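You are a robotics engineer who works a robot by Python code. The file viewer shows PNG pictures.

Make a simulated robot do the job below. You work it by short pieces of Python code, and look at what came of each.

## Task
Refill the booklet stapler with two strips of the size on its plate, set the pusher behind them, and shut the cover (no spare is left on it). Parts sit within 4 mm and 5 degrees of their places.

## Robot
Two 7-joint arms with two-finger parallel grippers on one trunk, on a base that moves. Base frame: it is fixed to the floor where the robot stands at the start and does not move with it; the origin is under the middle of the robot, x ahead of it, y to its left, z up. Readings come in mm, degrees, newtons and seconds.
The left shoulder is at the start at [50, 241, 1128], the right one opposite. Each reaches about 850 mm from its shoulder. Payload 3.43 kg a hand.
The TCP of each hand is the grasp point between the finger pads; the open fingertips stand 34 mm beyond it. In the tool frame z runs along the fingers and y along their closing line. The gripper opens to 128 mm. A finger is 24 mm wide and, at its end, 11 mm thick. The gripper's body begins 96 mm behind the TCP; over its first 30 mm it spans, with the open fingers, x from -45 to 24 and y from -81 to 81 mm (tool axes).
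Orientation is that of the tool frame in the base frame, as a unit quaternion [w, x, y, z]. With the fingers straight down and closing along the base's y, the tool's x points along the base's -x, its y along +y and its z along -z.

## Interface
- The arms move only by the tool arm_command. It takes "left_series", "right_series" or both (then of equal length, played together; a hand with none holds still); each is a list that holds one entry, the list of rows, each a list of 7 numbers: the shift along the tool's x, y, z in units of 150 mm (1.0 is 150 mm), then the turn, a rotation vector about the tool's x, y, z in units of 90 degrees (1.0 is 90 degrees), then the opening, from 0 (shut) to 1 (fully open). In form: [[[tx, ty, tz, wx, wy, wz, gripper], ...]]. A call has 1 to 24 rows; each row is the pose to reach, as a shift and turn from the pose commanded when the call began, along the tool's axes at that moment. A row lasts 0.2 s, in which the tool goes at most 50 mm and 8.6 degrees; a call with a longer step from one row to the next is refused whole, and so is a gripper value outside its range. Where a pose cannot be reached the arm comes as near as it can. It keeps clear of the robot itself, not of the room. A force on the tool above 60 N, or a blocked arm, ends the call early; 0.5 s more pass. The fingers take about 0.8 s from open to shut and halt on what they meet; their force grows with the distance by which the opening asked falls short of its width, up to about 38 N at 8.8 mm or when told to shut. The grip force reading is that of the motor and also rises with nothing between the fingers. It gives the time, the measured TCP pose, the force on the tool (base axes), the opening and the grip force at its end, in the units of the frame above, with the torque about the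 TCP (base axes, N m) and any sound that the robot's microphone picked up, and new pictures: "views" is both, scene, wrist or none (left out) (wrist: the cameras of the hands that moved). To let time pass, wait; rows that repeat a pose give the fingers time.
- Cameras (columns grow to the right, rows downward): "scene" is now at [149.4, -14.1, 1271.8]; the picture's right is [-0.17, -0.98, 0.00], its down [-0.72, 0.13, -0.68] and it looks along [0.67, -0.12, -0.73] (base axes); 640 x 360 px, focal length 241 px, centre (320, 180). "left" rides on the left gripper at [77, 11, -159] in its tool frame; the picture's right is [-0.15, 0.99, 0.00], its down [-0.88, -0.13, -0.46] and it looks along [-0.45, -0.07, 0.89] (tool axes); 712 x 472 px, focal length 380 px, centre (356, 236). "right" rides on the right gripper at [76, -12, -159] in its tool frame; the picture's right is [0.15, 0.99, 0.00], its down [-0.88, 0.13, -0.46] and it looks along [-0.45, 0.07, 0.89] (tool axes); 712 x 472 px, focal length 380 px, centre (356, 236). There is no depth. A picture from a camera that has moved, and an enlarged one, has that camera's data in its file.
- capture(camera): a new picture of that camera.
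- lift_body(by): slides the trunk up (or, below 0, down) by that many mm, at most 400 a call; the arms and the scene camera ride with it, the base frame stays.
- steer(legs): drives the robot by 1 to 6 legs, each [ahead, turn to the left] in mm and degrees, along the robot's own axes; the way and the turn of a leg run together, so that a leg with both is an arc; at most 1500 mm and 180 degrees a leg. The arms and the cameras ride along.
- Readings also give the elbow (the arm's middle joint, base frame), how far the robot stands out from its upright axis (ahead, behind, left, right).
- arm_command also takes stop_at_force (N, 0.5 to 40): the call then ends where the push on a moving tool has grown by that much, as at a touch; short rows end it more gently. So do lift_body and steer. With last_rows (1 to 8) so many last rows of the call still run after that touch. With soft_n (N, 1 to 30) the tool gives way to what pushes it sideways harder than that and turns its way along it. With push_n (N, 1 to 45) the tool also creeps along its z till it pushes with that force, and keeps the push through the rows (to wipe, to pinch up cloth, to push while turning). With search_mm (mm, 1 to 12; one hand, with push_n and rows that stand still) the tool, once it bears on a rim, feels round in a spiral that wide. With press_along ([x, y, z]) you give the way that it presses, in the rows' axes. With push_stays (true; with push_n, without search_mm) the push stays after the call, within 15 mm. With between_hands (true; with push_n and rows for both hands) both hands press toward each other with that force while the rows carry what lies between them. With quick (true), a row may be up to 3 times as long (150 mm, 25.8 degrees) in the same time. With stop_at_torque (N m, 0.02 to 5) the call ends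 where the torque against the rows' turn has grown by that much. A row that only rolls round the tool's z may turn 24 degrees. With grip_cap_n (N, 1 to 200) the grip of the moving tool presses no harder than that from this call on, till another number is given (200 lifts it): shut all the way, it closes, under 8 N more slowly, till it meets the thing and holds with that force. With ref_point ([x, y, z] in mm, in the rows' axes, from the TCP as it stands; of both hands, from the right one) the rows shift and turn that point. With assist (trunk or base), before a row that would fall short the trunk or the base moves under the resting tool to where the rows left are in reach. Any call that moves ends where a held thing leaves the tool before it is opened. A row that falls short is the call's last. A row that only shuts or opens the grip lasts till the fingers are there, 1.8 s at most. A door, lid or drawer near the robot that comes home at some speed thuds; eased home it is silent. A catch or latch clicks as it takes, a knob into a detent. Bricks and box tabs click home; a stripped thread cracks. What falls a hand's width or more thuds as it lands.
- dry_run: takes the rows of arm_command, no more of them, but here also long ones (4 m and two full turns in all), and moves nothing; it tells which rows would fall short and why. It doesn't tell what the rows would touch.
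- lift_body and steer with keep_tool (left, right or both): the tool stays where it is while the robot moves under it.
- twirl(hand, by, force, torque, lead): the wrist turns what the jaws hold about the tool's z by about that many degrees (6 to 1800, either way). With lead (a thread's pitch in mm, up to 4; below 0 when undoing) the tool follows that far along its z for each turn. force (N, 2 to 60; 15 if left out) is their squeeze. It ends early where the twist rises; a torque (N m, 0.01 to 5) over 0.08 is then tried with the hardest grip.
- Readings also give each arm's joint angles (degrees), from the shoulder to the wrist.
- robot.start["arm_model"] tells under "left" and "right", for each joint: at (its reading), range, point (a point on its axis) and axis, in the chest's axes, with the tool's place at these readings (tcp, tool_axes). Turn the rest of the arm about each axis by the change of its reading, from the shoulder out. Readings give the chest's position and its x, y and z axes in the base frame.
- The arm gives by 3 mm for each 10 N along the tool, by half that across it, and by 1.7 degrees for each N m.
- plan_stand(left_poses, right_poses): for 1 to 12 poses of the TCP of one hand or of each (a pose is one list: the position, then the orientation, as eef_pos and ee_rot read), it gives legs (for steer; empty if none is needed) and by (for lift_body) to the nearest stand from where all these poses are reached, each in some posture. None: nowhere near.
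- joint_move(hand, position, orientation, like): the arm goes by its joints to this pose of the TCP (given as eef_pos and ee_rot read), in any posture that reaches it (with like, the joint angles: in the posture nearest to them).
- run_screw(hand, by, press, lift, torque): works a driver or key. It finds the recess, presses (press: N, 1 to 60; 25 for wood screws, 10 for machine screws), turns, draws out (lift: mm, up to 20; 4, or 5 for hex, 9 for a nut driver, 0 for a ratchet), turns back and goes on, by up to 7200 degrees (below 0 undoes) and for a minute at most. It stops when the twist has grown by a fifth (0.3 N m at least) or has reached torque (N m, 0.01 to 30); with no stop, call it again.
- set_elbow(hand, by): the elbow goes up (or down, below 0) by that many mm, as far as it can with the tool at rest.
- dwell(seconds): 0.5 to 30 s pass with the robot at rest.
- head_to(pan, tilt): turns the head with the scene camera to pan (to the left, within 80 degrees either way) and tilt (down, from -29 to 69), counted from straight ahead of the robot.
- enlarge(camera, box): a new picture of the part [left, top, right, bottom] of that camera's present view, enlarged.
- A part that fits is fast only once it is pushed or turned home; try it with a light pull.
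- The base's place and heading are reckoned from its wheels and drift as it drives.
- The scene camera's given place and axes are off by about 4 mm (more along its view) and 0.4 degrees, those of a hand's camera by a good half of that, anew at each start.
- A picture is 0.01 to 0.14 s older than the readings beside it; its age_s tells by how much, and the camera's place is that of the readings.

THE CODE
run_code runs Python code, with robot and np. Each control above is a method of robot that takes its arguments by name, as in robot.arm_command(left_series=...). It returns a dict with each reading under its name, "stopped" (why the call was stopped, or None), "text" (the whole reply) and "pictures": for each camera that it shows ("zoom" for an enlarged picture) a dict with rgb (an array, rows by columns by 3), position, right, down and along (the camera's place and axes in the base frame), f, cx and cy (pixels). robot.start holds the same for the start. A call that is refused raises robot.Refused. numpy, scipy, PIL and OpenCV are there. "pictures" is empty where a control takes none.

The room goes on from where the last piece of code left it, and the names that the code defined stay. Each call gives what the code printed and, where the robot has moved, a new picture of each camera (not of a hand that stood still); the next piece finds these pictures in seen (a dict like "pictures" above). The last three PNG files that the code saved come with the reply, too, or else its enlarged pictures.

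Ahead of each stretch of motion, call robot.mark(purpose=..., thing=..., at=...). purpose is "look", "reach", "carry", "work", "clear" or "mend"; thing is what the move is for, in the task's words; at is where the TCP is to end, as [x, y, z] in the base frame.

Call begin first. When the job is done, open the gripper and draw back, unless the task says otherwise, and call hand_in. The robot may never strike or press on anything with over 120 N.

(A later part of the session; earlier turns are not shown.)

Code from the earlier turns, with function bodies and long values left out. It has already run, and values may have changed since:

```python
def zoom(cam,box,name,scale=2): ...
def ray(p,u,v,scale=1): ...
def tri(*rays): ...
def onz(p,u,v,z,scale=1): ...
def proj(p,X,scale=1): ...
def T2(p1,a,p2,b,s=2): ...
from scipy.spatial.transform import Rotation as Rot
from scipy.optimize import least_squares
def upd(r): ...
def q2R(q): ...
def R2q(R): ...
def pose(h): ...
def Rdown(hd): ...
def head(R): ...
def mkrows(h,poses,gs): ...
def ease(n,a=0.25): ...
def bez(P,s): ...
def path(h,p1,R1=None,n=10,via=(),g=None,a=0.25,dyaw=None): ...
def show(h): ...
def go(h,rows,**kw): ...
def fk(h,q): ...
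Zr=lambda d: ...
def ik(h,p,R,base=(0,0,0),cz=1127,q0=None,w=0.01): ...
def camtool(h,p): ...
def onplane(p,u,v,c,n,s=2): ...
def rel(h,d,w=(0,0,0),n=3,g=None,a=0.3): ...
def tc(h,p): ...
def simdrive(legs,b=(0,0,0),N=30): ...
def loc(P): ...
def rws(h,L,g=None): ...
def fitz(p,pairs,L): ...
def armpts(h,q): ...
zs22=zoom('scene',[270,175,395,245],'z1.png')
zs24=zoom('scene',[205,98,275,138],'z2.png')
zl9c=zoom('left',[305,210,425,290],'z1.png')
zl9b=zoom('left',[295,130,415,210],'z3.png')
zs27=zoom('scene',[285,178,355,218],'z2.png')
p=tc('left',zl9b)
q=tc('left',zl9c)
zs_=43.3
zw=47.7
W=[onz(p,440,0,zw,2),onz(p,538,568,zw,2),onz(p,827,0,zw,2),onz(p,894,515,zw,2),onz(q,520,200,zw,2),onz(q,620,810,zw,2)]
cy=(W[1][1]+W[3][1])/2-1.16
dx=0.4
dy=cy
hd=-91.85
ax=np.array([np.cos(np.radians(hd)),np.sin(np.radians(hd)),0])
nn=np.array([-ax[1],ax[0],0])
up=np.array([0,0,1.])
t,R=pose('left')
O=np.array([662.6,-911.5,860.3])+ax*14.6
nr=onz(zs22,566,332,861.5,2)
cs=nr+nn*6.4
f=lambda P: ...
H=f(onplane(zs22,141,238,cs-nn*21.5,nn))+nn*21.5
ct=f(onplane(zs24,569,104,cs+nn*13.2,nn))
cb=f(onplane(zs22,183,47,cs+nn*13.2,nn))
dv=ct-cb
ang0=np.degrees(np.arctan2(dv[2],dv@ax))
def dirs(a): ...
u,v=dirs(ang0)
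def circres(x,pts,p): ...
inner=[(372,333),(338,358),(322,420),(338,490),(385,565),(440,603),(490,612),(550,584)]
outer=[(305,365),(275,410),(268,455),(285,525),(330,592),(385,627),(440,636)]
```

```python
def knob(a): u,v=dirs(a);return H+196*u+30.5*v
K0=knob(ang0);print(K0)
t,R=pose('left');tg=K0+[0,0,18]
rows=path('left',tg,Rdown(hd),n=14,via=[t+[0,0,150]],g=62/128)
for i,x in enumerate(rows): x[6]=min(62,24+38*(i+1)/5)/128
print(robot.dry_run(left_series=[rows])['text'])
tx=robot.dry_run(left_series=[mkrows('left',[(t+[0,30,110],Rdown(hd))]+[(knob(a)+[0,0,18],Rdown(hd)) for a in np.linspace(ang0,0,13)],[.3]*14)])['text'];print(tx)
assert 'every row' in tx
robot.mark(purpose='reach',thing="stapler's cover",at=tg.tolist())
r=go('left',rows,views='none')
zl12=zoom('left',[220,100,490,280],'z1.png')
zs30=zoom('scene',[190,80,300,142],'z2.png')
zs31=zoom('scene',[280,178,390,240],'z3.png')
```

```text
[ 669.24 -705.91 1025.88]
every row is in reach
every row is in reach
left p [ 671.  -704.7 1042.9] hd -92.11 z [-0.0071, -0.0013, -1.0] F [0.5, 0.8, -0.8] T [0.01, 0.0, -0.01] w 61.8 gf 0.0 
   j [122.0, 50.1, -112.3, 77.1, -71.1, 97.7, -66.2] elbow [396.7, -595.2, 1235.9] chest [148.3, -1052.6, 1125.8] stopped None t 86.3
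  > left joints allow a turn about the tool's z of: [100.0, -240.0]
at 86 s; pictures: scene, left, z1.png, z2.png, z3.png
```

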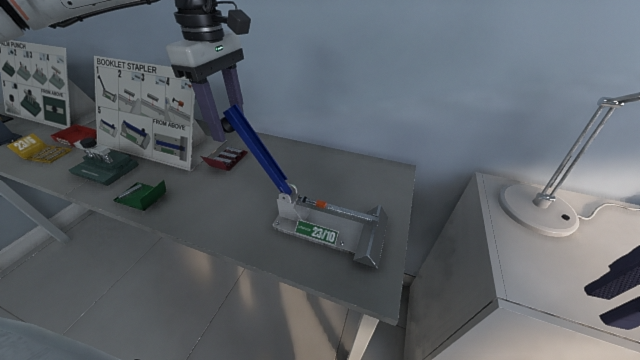

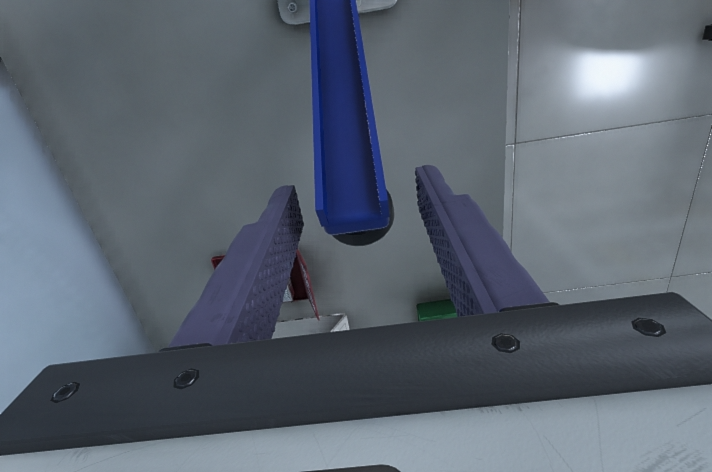

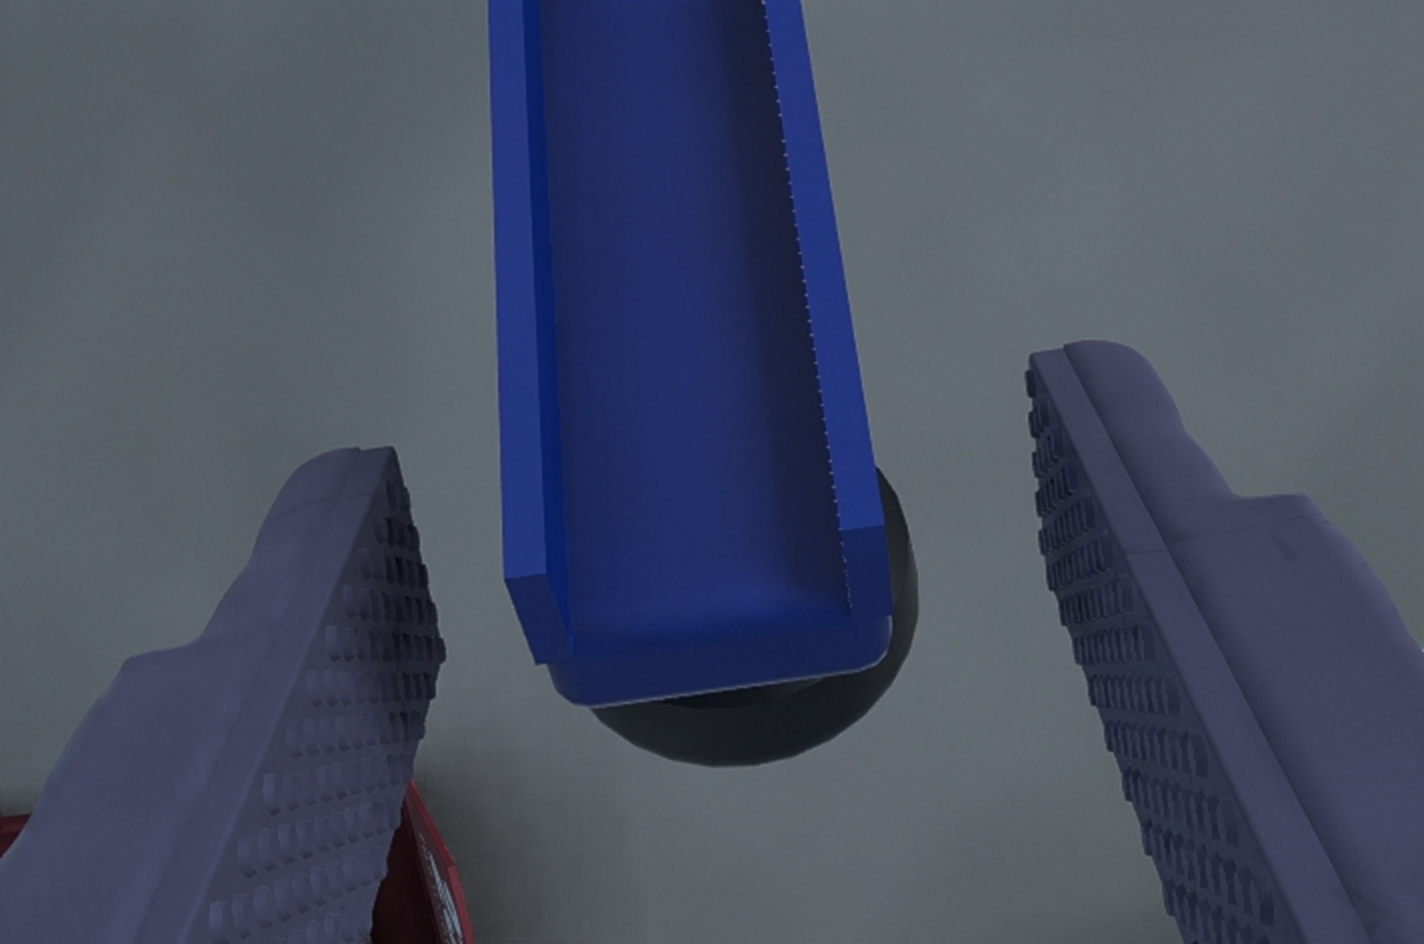

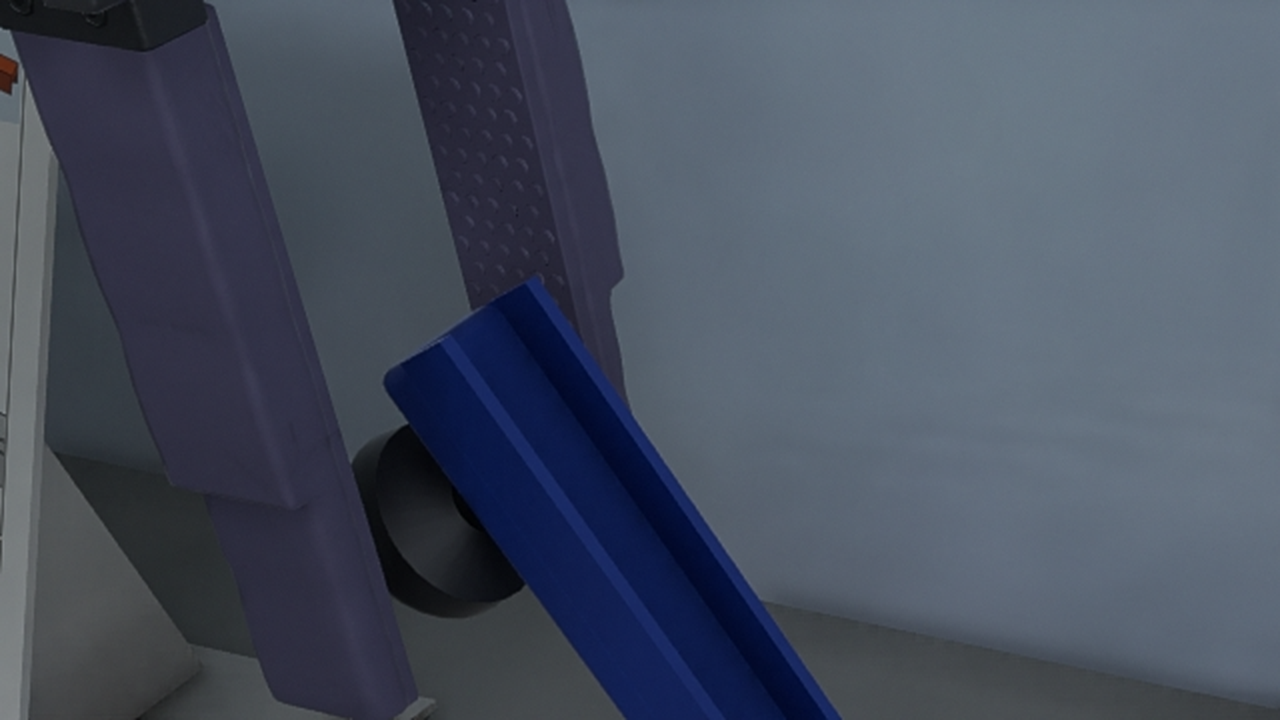

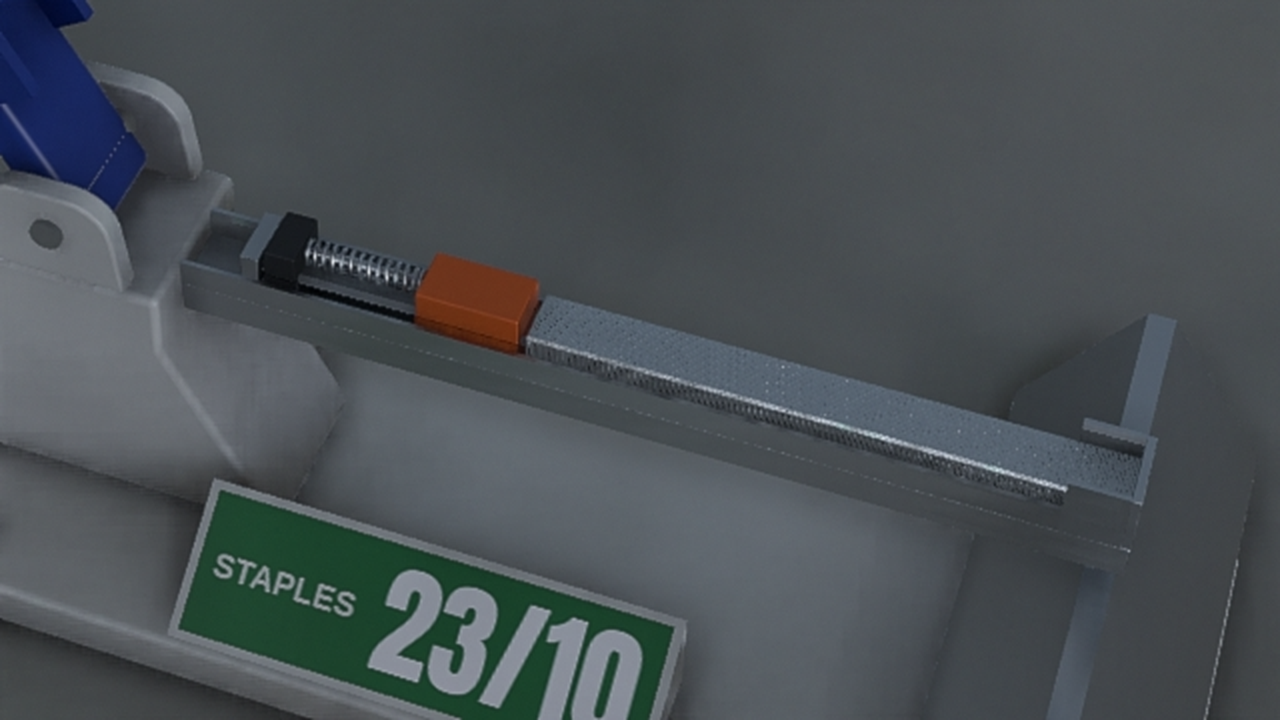

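```python
c1=T2(zl12,(504,580),zs30,(540,274))[0];c2=T2(zl12,(884,525),zs30,(438,343))[0];tp=T2(zl12,(1030,353),zs30,(417,700))[0]
t,R=pose('left');u,v=dirs(ang0)
Kt=(c1+c2)/2+(196-223)*u+(30.5+10.7)*v
rel_=R.T@(Kt-tp)+[11.6,31.5,34];print('knob in tool',rel_,np.linalg.norm(c1-c2))
p=tc('left',zl12);zz=rel_[2]-43.8
print(onz(p,504,580,zz,2),onz(p,884,525,zz,2),onz(p,392,447,34,2),onz(p,1030,353,34,2))
```

```text
knob in tool [-2.49 -0.85 18.07] 27.834444769149567
[ 22.27 -12.47 -25.73] [ 22.49  15.44 -25.73] [ 13.94 -31.61  34.  ] [14.28 33.63 34.  ]
at 86 s; pictures: none, as the robot has not moved
```

```python
r=go('left',rws('left',[(-1.5,0.1,0,0,0,0,50/128),(-2.5,0.2,0,0,0,0,42/128)]),views='none')
r=go('left',[[0,0,0,0,0,0,0.0]],grip_cap_n=10,views='none')
zl13=zoom('left',[220,100,490,280],'z1.png',1)
zs32=zoom('scene',[190,90,300,152],'z2.png',1)
```

```text
left p [ 670.3 -703.5 1043.2] hd -92.11 z [-0.0057, 0.0001, -1.0] F [-0.1, 0.2, -0.6] T [0.02, 0.02, 0.02] w 41.8 gf 0.0 
   j [122.0, 50.3, -112.3, 77.2, -71.2, 97.7, -66.4] elbow [396.9, -592.3, 1232.1] chest [148.4, -1052.6, 1125.8] stopped None t 87.1
  > left joints allow a turn about the tool's z of: [100.0, -240.0]
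left p [ 670.4 -703.5 1043.2] hd -92.11 z [-0.0042, 0.0015, -1.0] F [0.3, 0.0, -0.1] T [0.01, 0.0, 0.03] w 34.8 gf 7.6 
   j [122.0, 50.3, -112.3, 77.2, -71.2, 97.7, -66.4] elbow [396.9, -592.3, 1232.1] chest [148.4, -1052.6, 1125.8] stopped None t 88.3
  > left joints allow a turn about the tool's z of: [100.0, -240.0]
at 88 s; pictures: scene, left, z1.png, z2.png
```

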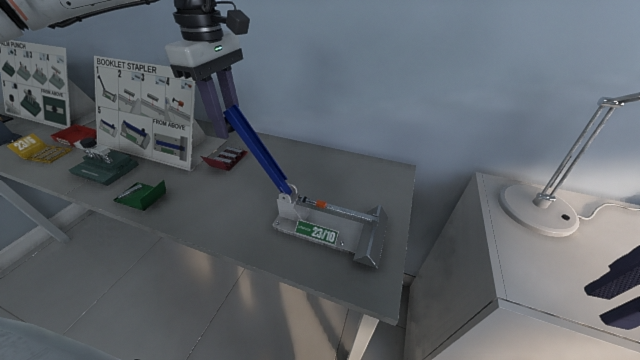

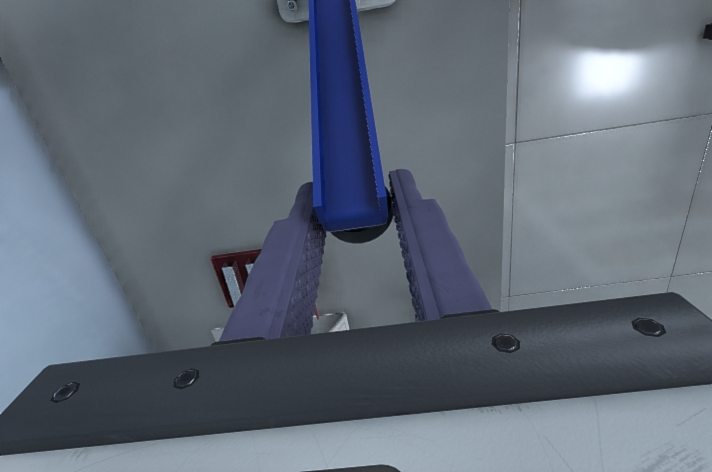

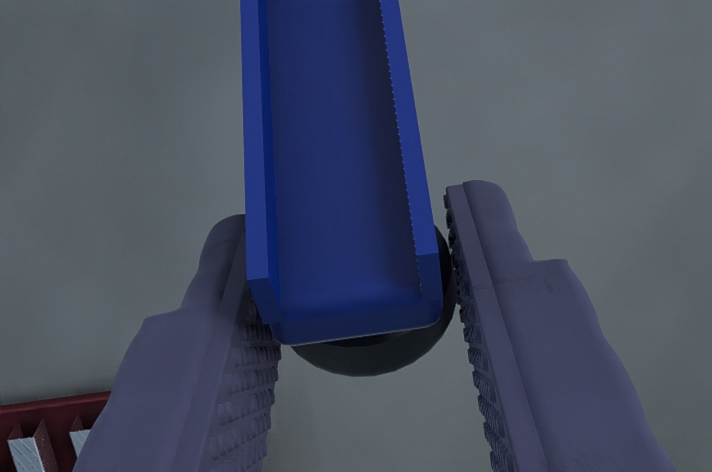

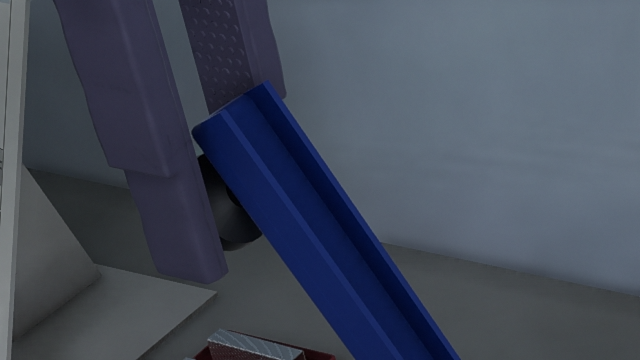

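```python
t,R=pose('left');u,v=dirs(ang0);d=t-[0,0,18]-H;ku,kv,kn=d@u,d@v,d@nn;print(ku,kv,kn)
def knob2(a): u,v=dirs(a);return H+ku*u+kv*v+kn*nn*a/ang0
Rc=Rot.from_matrix([R,Rdown(hd)]).mean().as_matrix()
def arcrows(a0,a1,n,a=0.25):
    return [[*(Rc.T@(knob2(a0+(a1-a0)*s)-knob2(a0))/150).tolist(),0,0,0,0.0] for s in ease(n,a)]
robot.mark(purpose='work',thing="stapler's cover",at=(knob2(0)+[0,0,18]).tolist())
r=go('left',arcrows(ang0,60,14),views='none');print(knob2(60)+[0,0,18])
zl14=zoom('left',[220,100,490,280],'z1.png',1)
zs33=zoom('scene',[260,70,420,160],'z2.png')
```

```text
196.61490338238082 32.966596458062924 1.0810743427098055
left p [ 663.7 -898.5 1074.3] hd -91.94 z [-0.0043, -0.0013, -1.0] F [-1.3, 2.0, -4.7] T [0.08, -0.02, 0.03] w 35.0 gf 7.8 
   j [121.6, 28.5, -106.0, 77.3, -63.0, 96.3, -44.0] elbow [453.5, -691.5, 1269.5] chest [148.4, -1052.3, 1126.2] stopped None t 91.4
  > left joints allow a turn about the tool's z of: [130.0, -230.0]
[ 663.56 -898.6  1075.02]
at 91 s; pictures: scene, left, z1.png, z2.png
```

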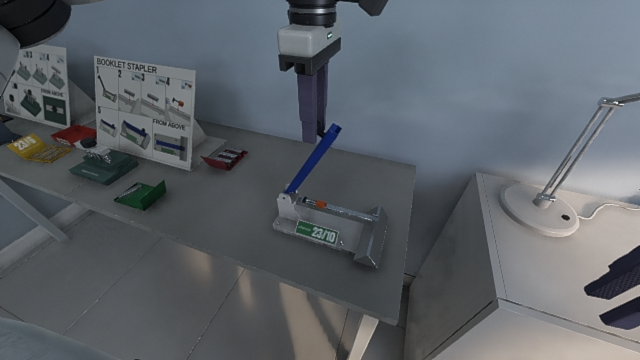

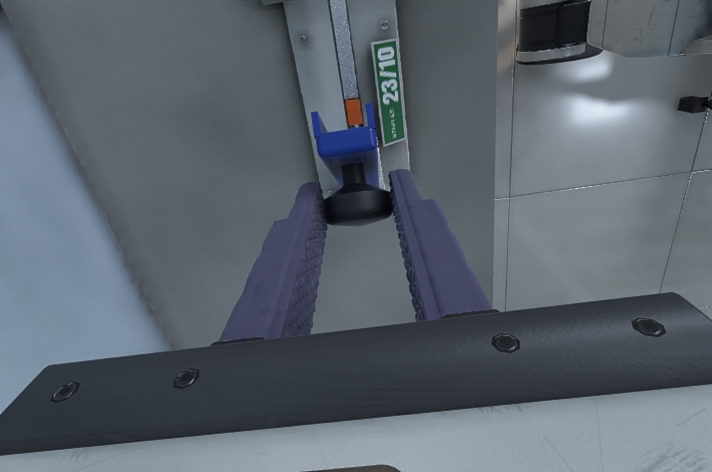

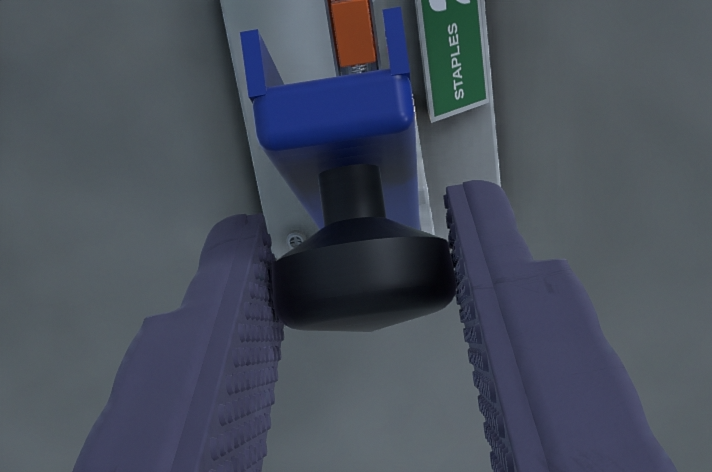

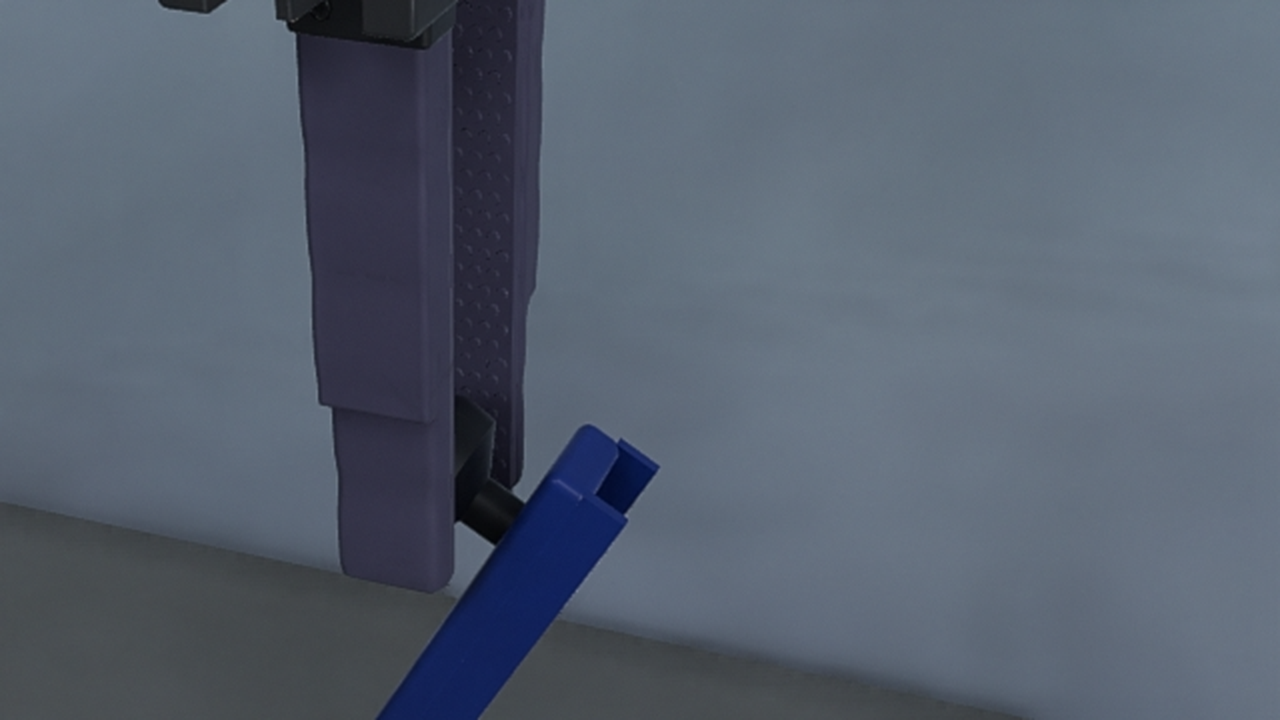

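```python
c1=T2(zl14,(482,64),zs33,(660,466))[0];c2=T2(zl14,(802,16),zs33,(627,519))[0];tp=T2(zl14,(895,373),zs33,(452,572))[0]
t,R=pose('left');u,v=dirs(60)
Kt=(c1+c2)/2+(196-223)*u+(30.5+10.7)*v
kt=R.T@(Kt-tp)+[11.6,18,34];print('knob in tool',kt,np.linalg.norm(c1-c2))
assert kt[2]<26 and abs(kt[0])<7
def knob3(a):
    u,v=dirs(a);s=min(1,(60-a)/30);return knob2(a)-u*2.0*s-nn*0.3*s
rows=[[*(Rc.T@(knob3(60+(7-60)*s)-knob3(60))/150).tolist(),0,0,0,0.0] for s in ease(13)]
r=go('left',rows,views='none');print(knob3(7)+[0,0,18])
zl15=zoom('left',[220,100,490,280],'z1.png',1)
zs34=zoom('scene',[270,160,420,245],'z2.png')
```

```text
knob in tool [ 0.08 -0.67 18.69] 27.19205321187465
left p [  658.8 -1019.6   946.9] hd -91.95 z [0.0026, -0.0114, -0.9999] F [1.8, -4.0, 1.7] T [-0.05, -0.05, -0.06] w 34.9 gf 7.5 
   j [110.4, 13.4, -110.3, 77.9, -66.8, 79.5, -31.6] elbow [495.4, -765.3, 1226.9] chest [149.9, -1054.0, 1126.1] stopped None t 94.5
  > left joints allow a turn about the tool's z of: [140.0, -220.0]
[  658.93 -1017.9    944.7 ]
at 94 s; pictures: scene, left, z1.png, z2.png
```

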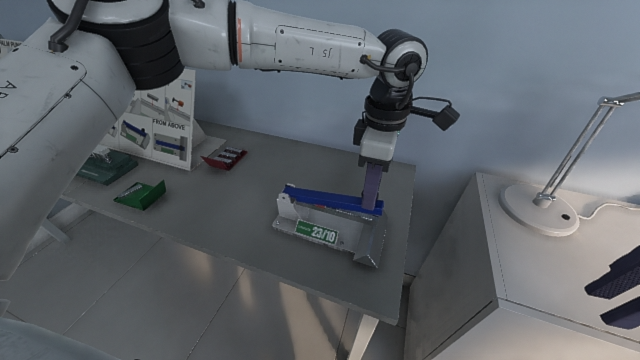

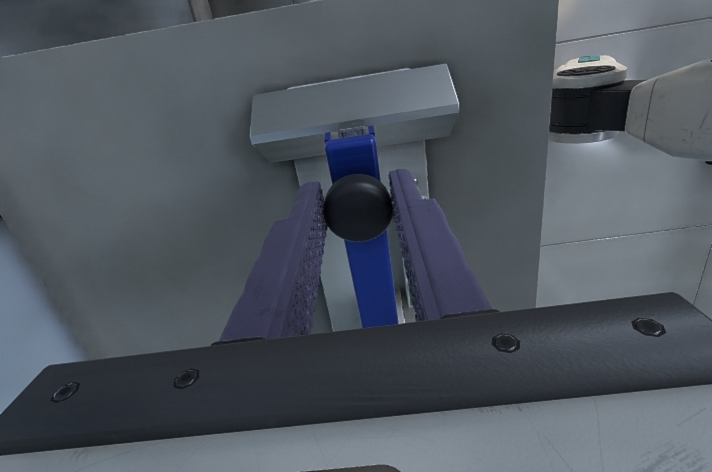

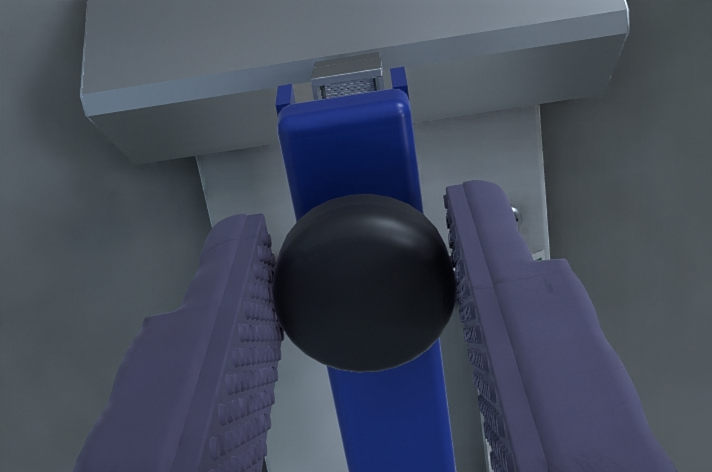

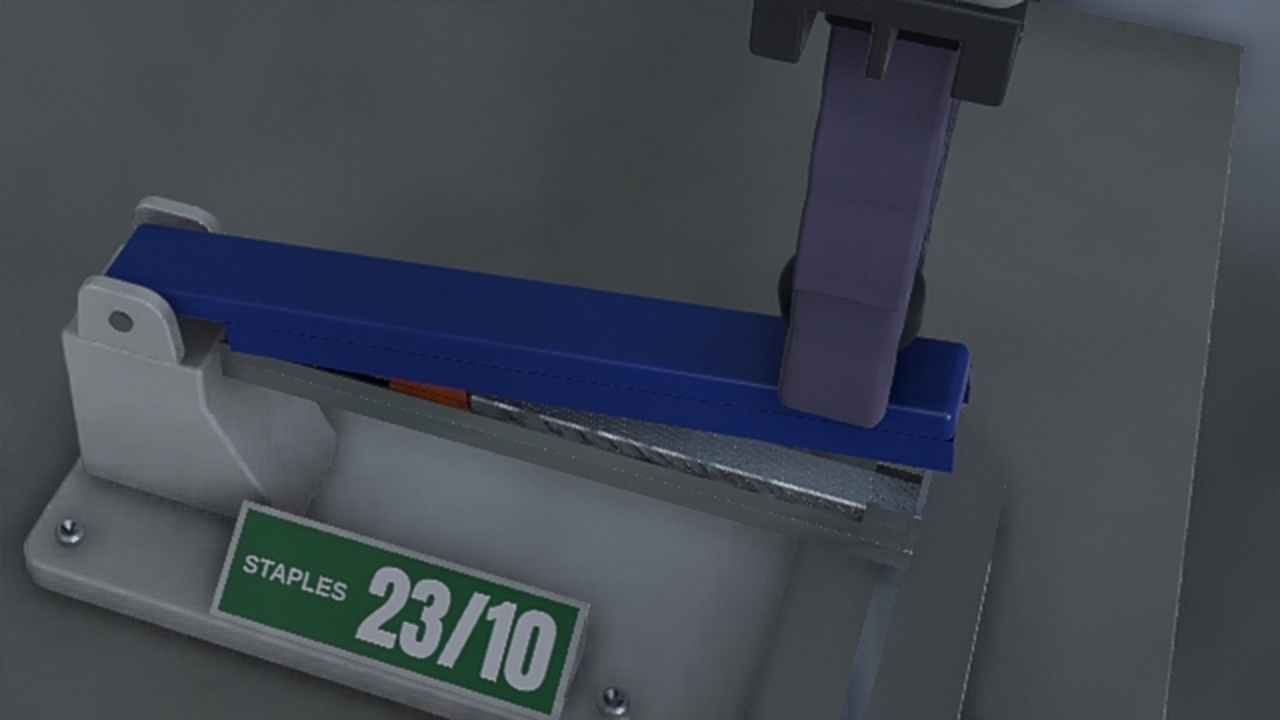

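```python
angs=[6,4.8,3.6,2.6,1.8,1.1,0.5,0,-0.4,-0.8,-1.2,-1.6]
rows=[[*(Rc.T@(knob3(a)-knob3(7)+ax*0.7+nn*0.2)/150).tolist(),0,0,0,0.0] for a in angs]
r=go('left',rows,views='none',stop_at_force=8);print(knob3(0)+[0,0,18])
zl16=zoom('left',[220,100,490,280],'z1.png',1)
zs35=zoom('scene',[270,160,420,245],'z2.png')
```

```text
left p [  659.7 -1026.9   917.2] hd -92.11 z [-0.0016, -0.0099, -1.0] F [0.2, -4.0, 1.1] T [-0.07, -0.06, 0.04] w 34.9 gf 7.8 
   j [107.5, 12.1, -111.4, 77.5, -68.6, 77.0, -30.7] elbow [502.0, -775.9, 1211.1] chest [149.7, -1054.0, 1126.2] stopped None t 97.2
  > left joints allow a turn about the tool's z of: [140.0, -220.0]
  > heard: click
[  658.69 -1023.36   921.23]
at 97 s; pictures: scene, left, z1.png, z2.png
```

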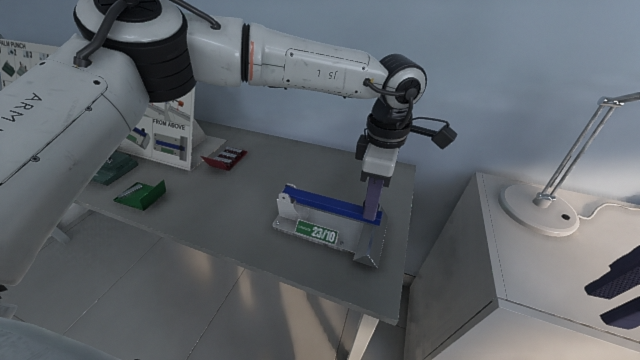

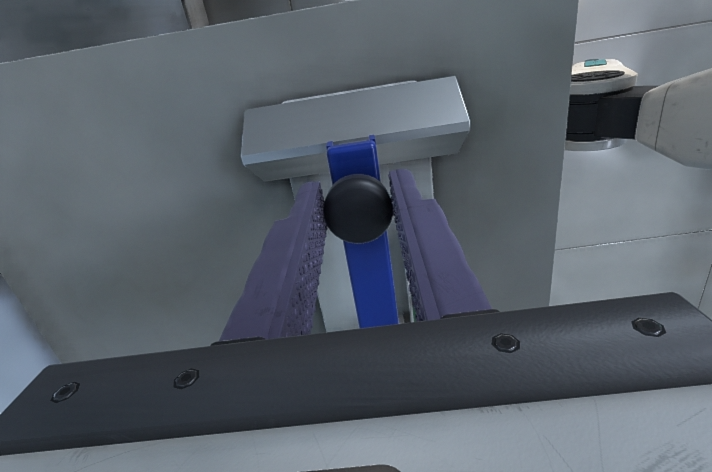

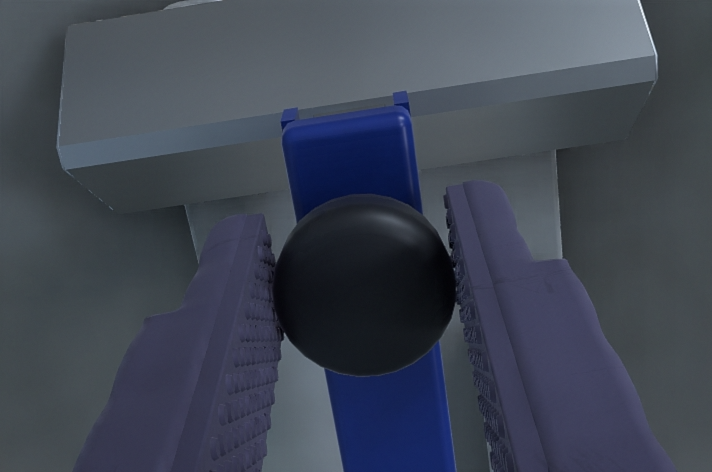

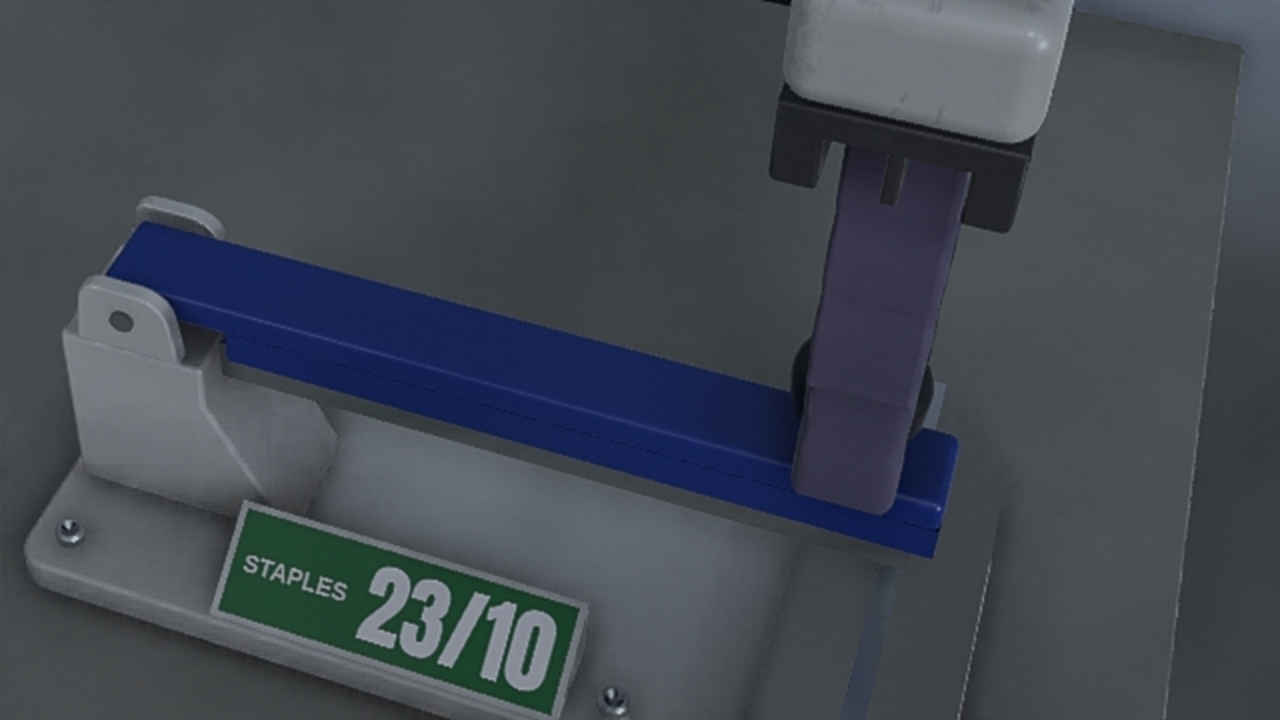

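```python
za=zoom('scene',[290,185,340,213],'z1.png');zb=zoom('scene',[345,205,395,233],'z2.png')
a=onplane(zs35,227,360,cs-nn*13.5,nn);b=onplane(zs35,933,558,cs-nn*13.5,nn);print(a,b,np.degrees(np.arctan2((b-a)[2],(b-a)@ax)))
a=onplane(zs35,224,376,cs-nn*8.5,nn);b=onplane(zs34,908,567,cs-nn*8.5,nn);print(a,b,np.degrees(np.arctan2((b-a)[2],(b-a)@ax)))
```

```text
[ 649.56 -852.76  857.86] [  643.23 -1048.98   857.77] -0.027313229461564524
[ 654.7  -848.75  844.52] [  648.39 -1043.81   845.46] 0.27515722338674387
at 97 s; pictures: z1.png, z2.png
```

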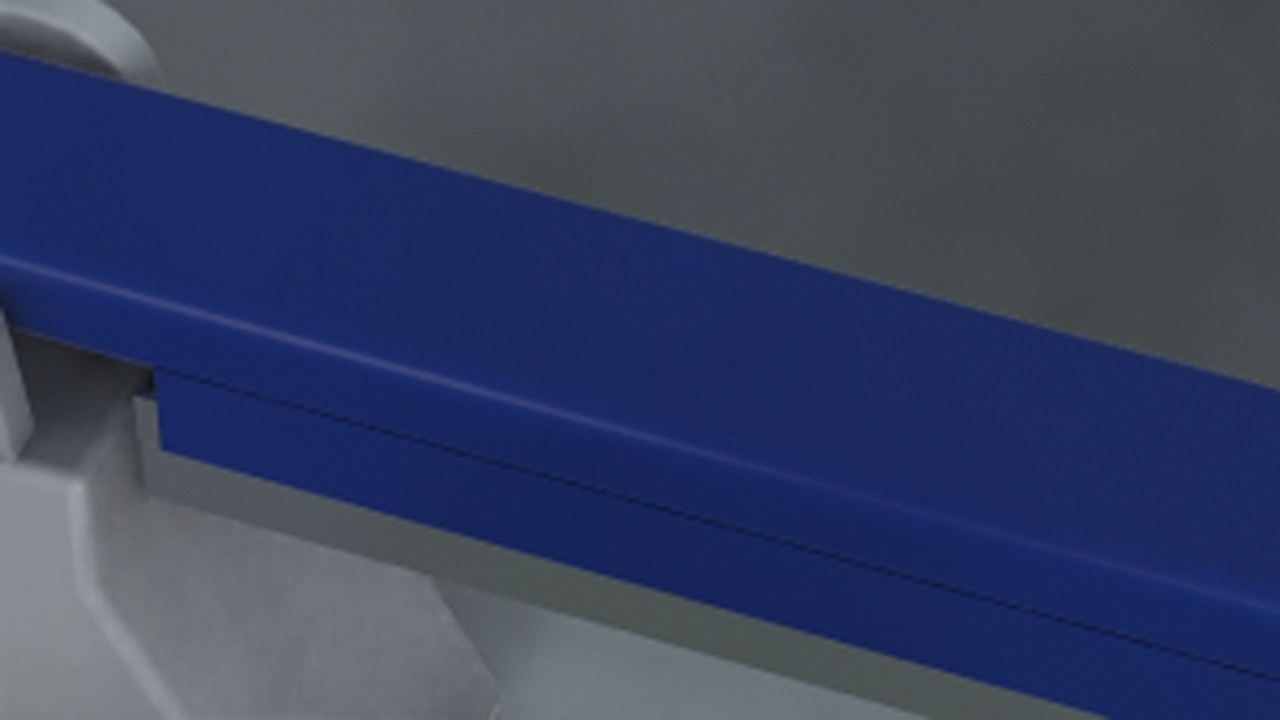

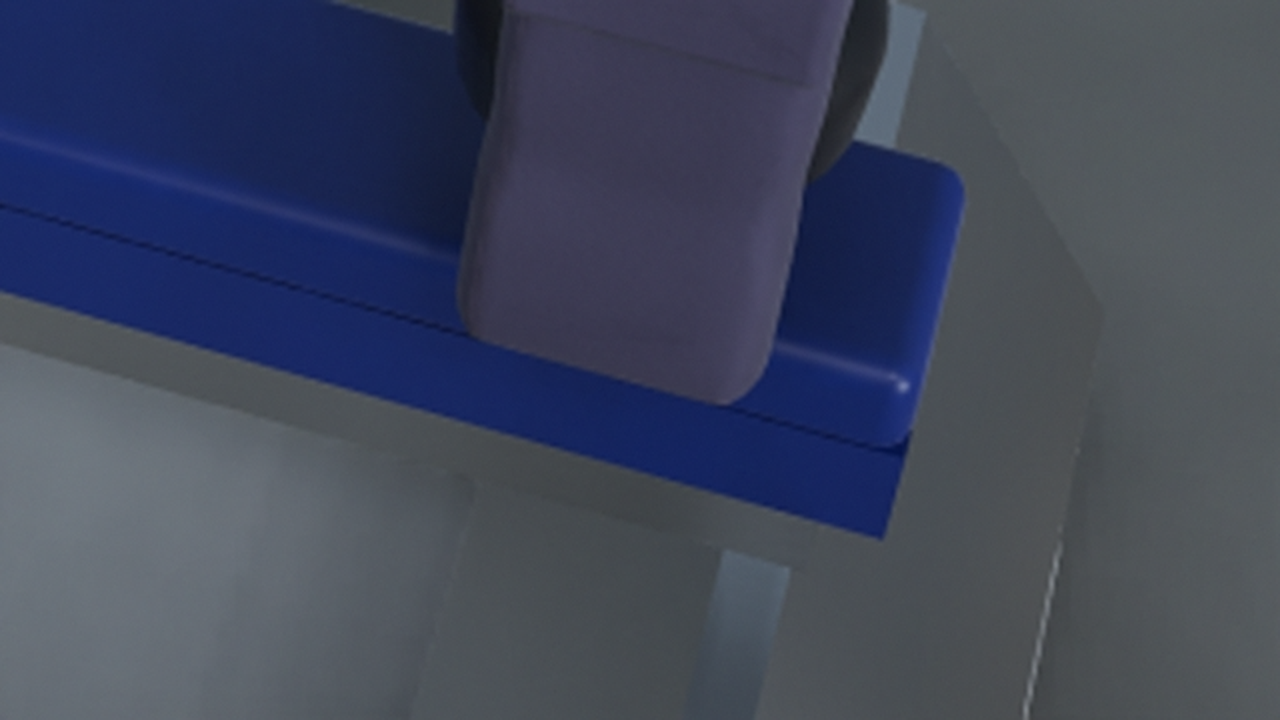

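```python
t,R=pose('left');tg=np.array([530,-850,1060])
robot.mark(purpose='clear',thing="stapler's cover",at=tg.tolist())
r=go('left',rws('left',[(0,0,0)],g=62/128),views='none',grip_cap_n=200)
r=go('left',path('left',tg,n=12,via=[t+[0,0,130]],g=0.8),views='none')
zs36=zoom('scene',[270,160,420,275],'z1.png')
zs37=zoom('scene',[0,100,260,230],'z2.png')
zs38=zoom('scene',[270,160,420,245],'z3.png')
```

```text
left p [  659.7 -1027.    917.3] hd -92.11 z [-0.0016, -0.0099, -1.0] F [-1.4, 0.0, 0.2] T [0.0, -0.03, 0.02] w 61.9 gf 0.0 
   j [107.5, 12.0, -111.3, 77.5, -68.7, 77.0, -30.7] elbow [502.0, -775.9, 1211.1] chest [149.8, -1053.7, 1126.1] stopped None t 98.3
  > left joints allow a turn about the tool's z of: [140.0, -220.0]
left p [ 528.2 -848.1 1059.6] hd -92.11 z [-0.0014, 0.0014, -1.0] F [0.5, 0.8, 0.2] T [0.02, -0.01, -0.03] w 102.0 gf 0.0 
   j [131.0, 50.2, -106.3, 113.9, -60.3, 94.6, -29.4] elbow [373.5, -592.4, 1263.9] chest [148.4, -1053.6, 1127.0] stopped None t 101.2
  > left joints allow a turn about the tool's z of: [150.0, -220.0]
at 101 s; pictures: scene, left, z1.png, z2.png, z3.png
```

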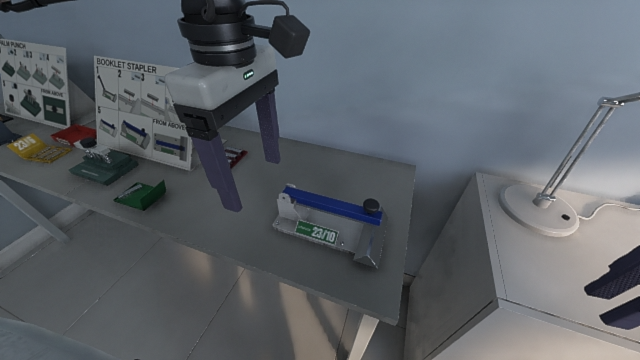

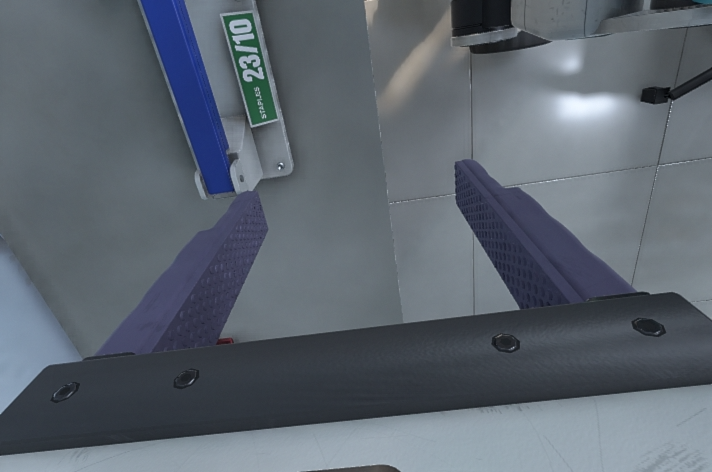

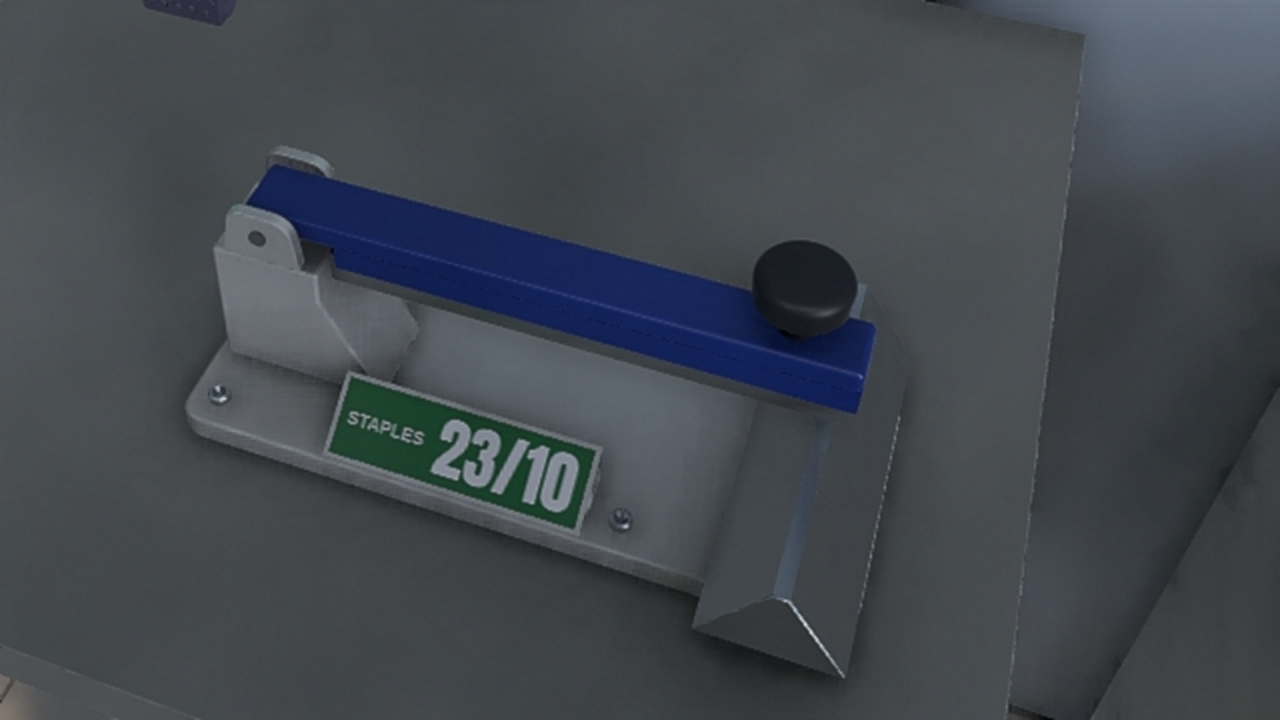

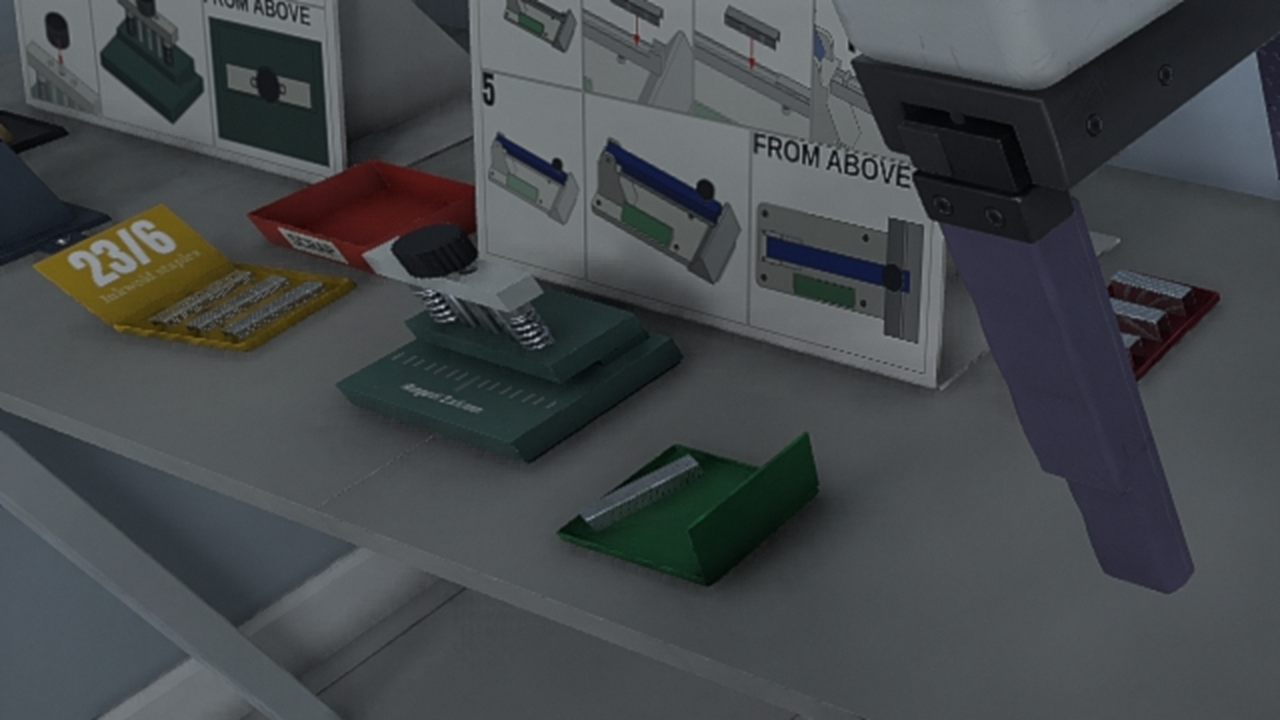

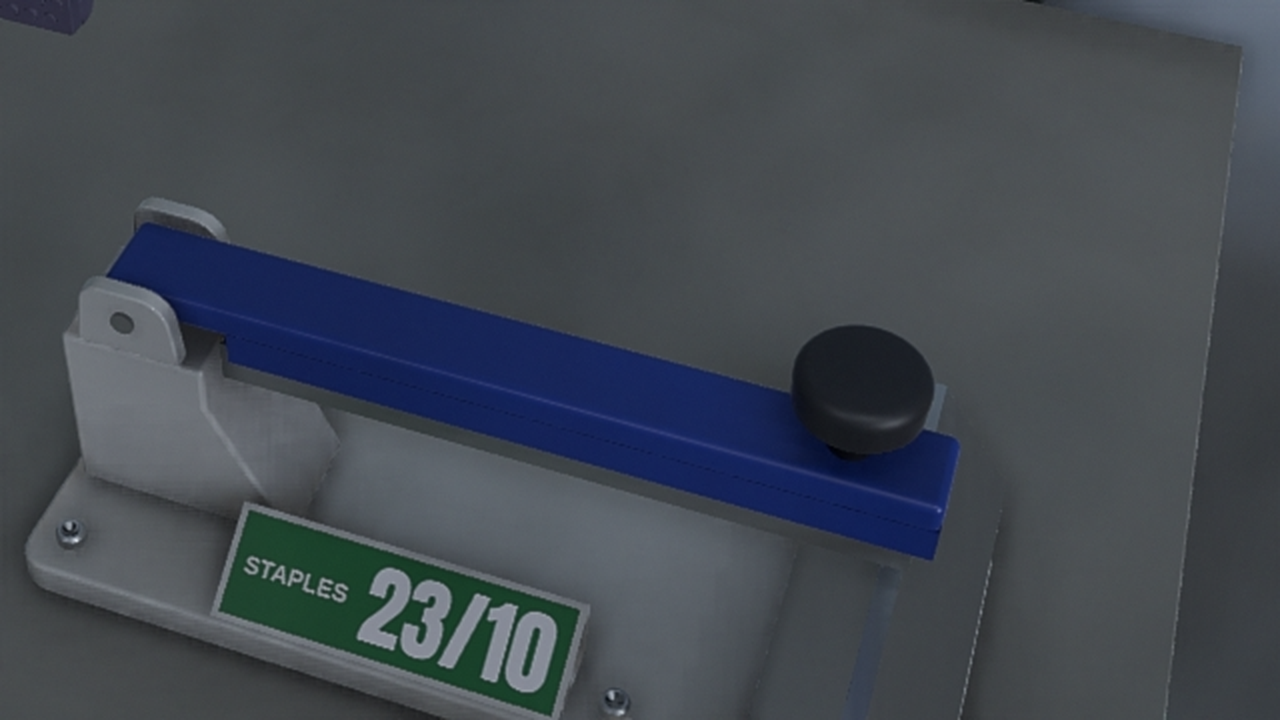

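Request:
hand_in()

```text
Handed in.
```

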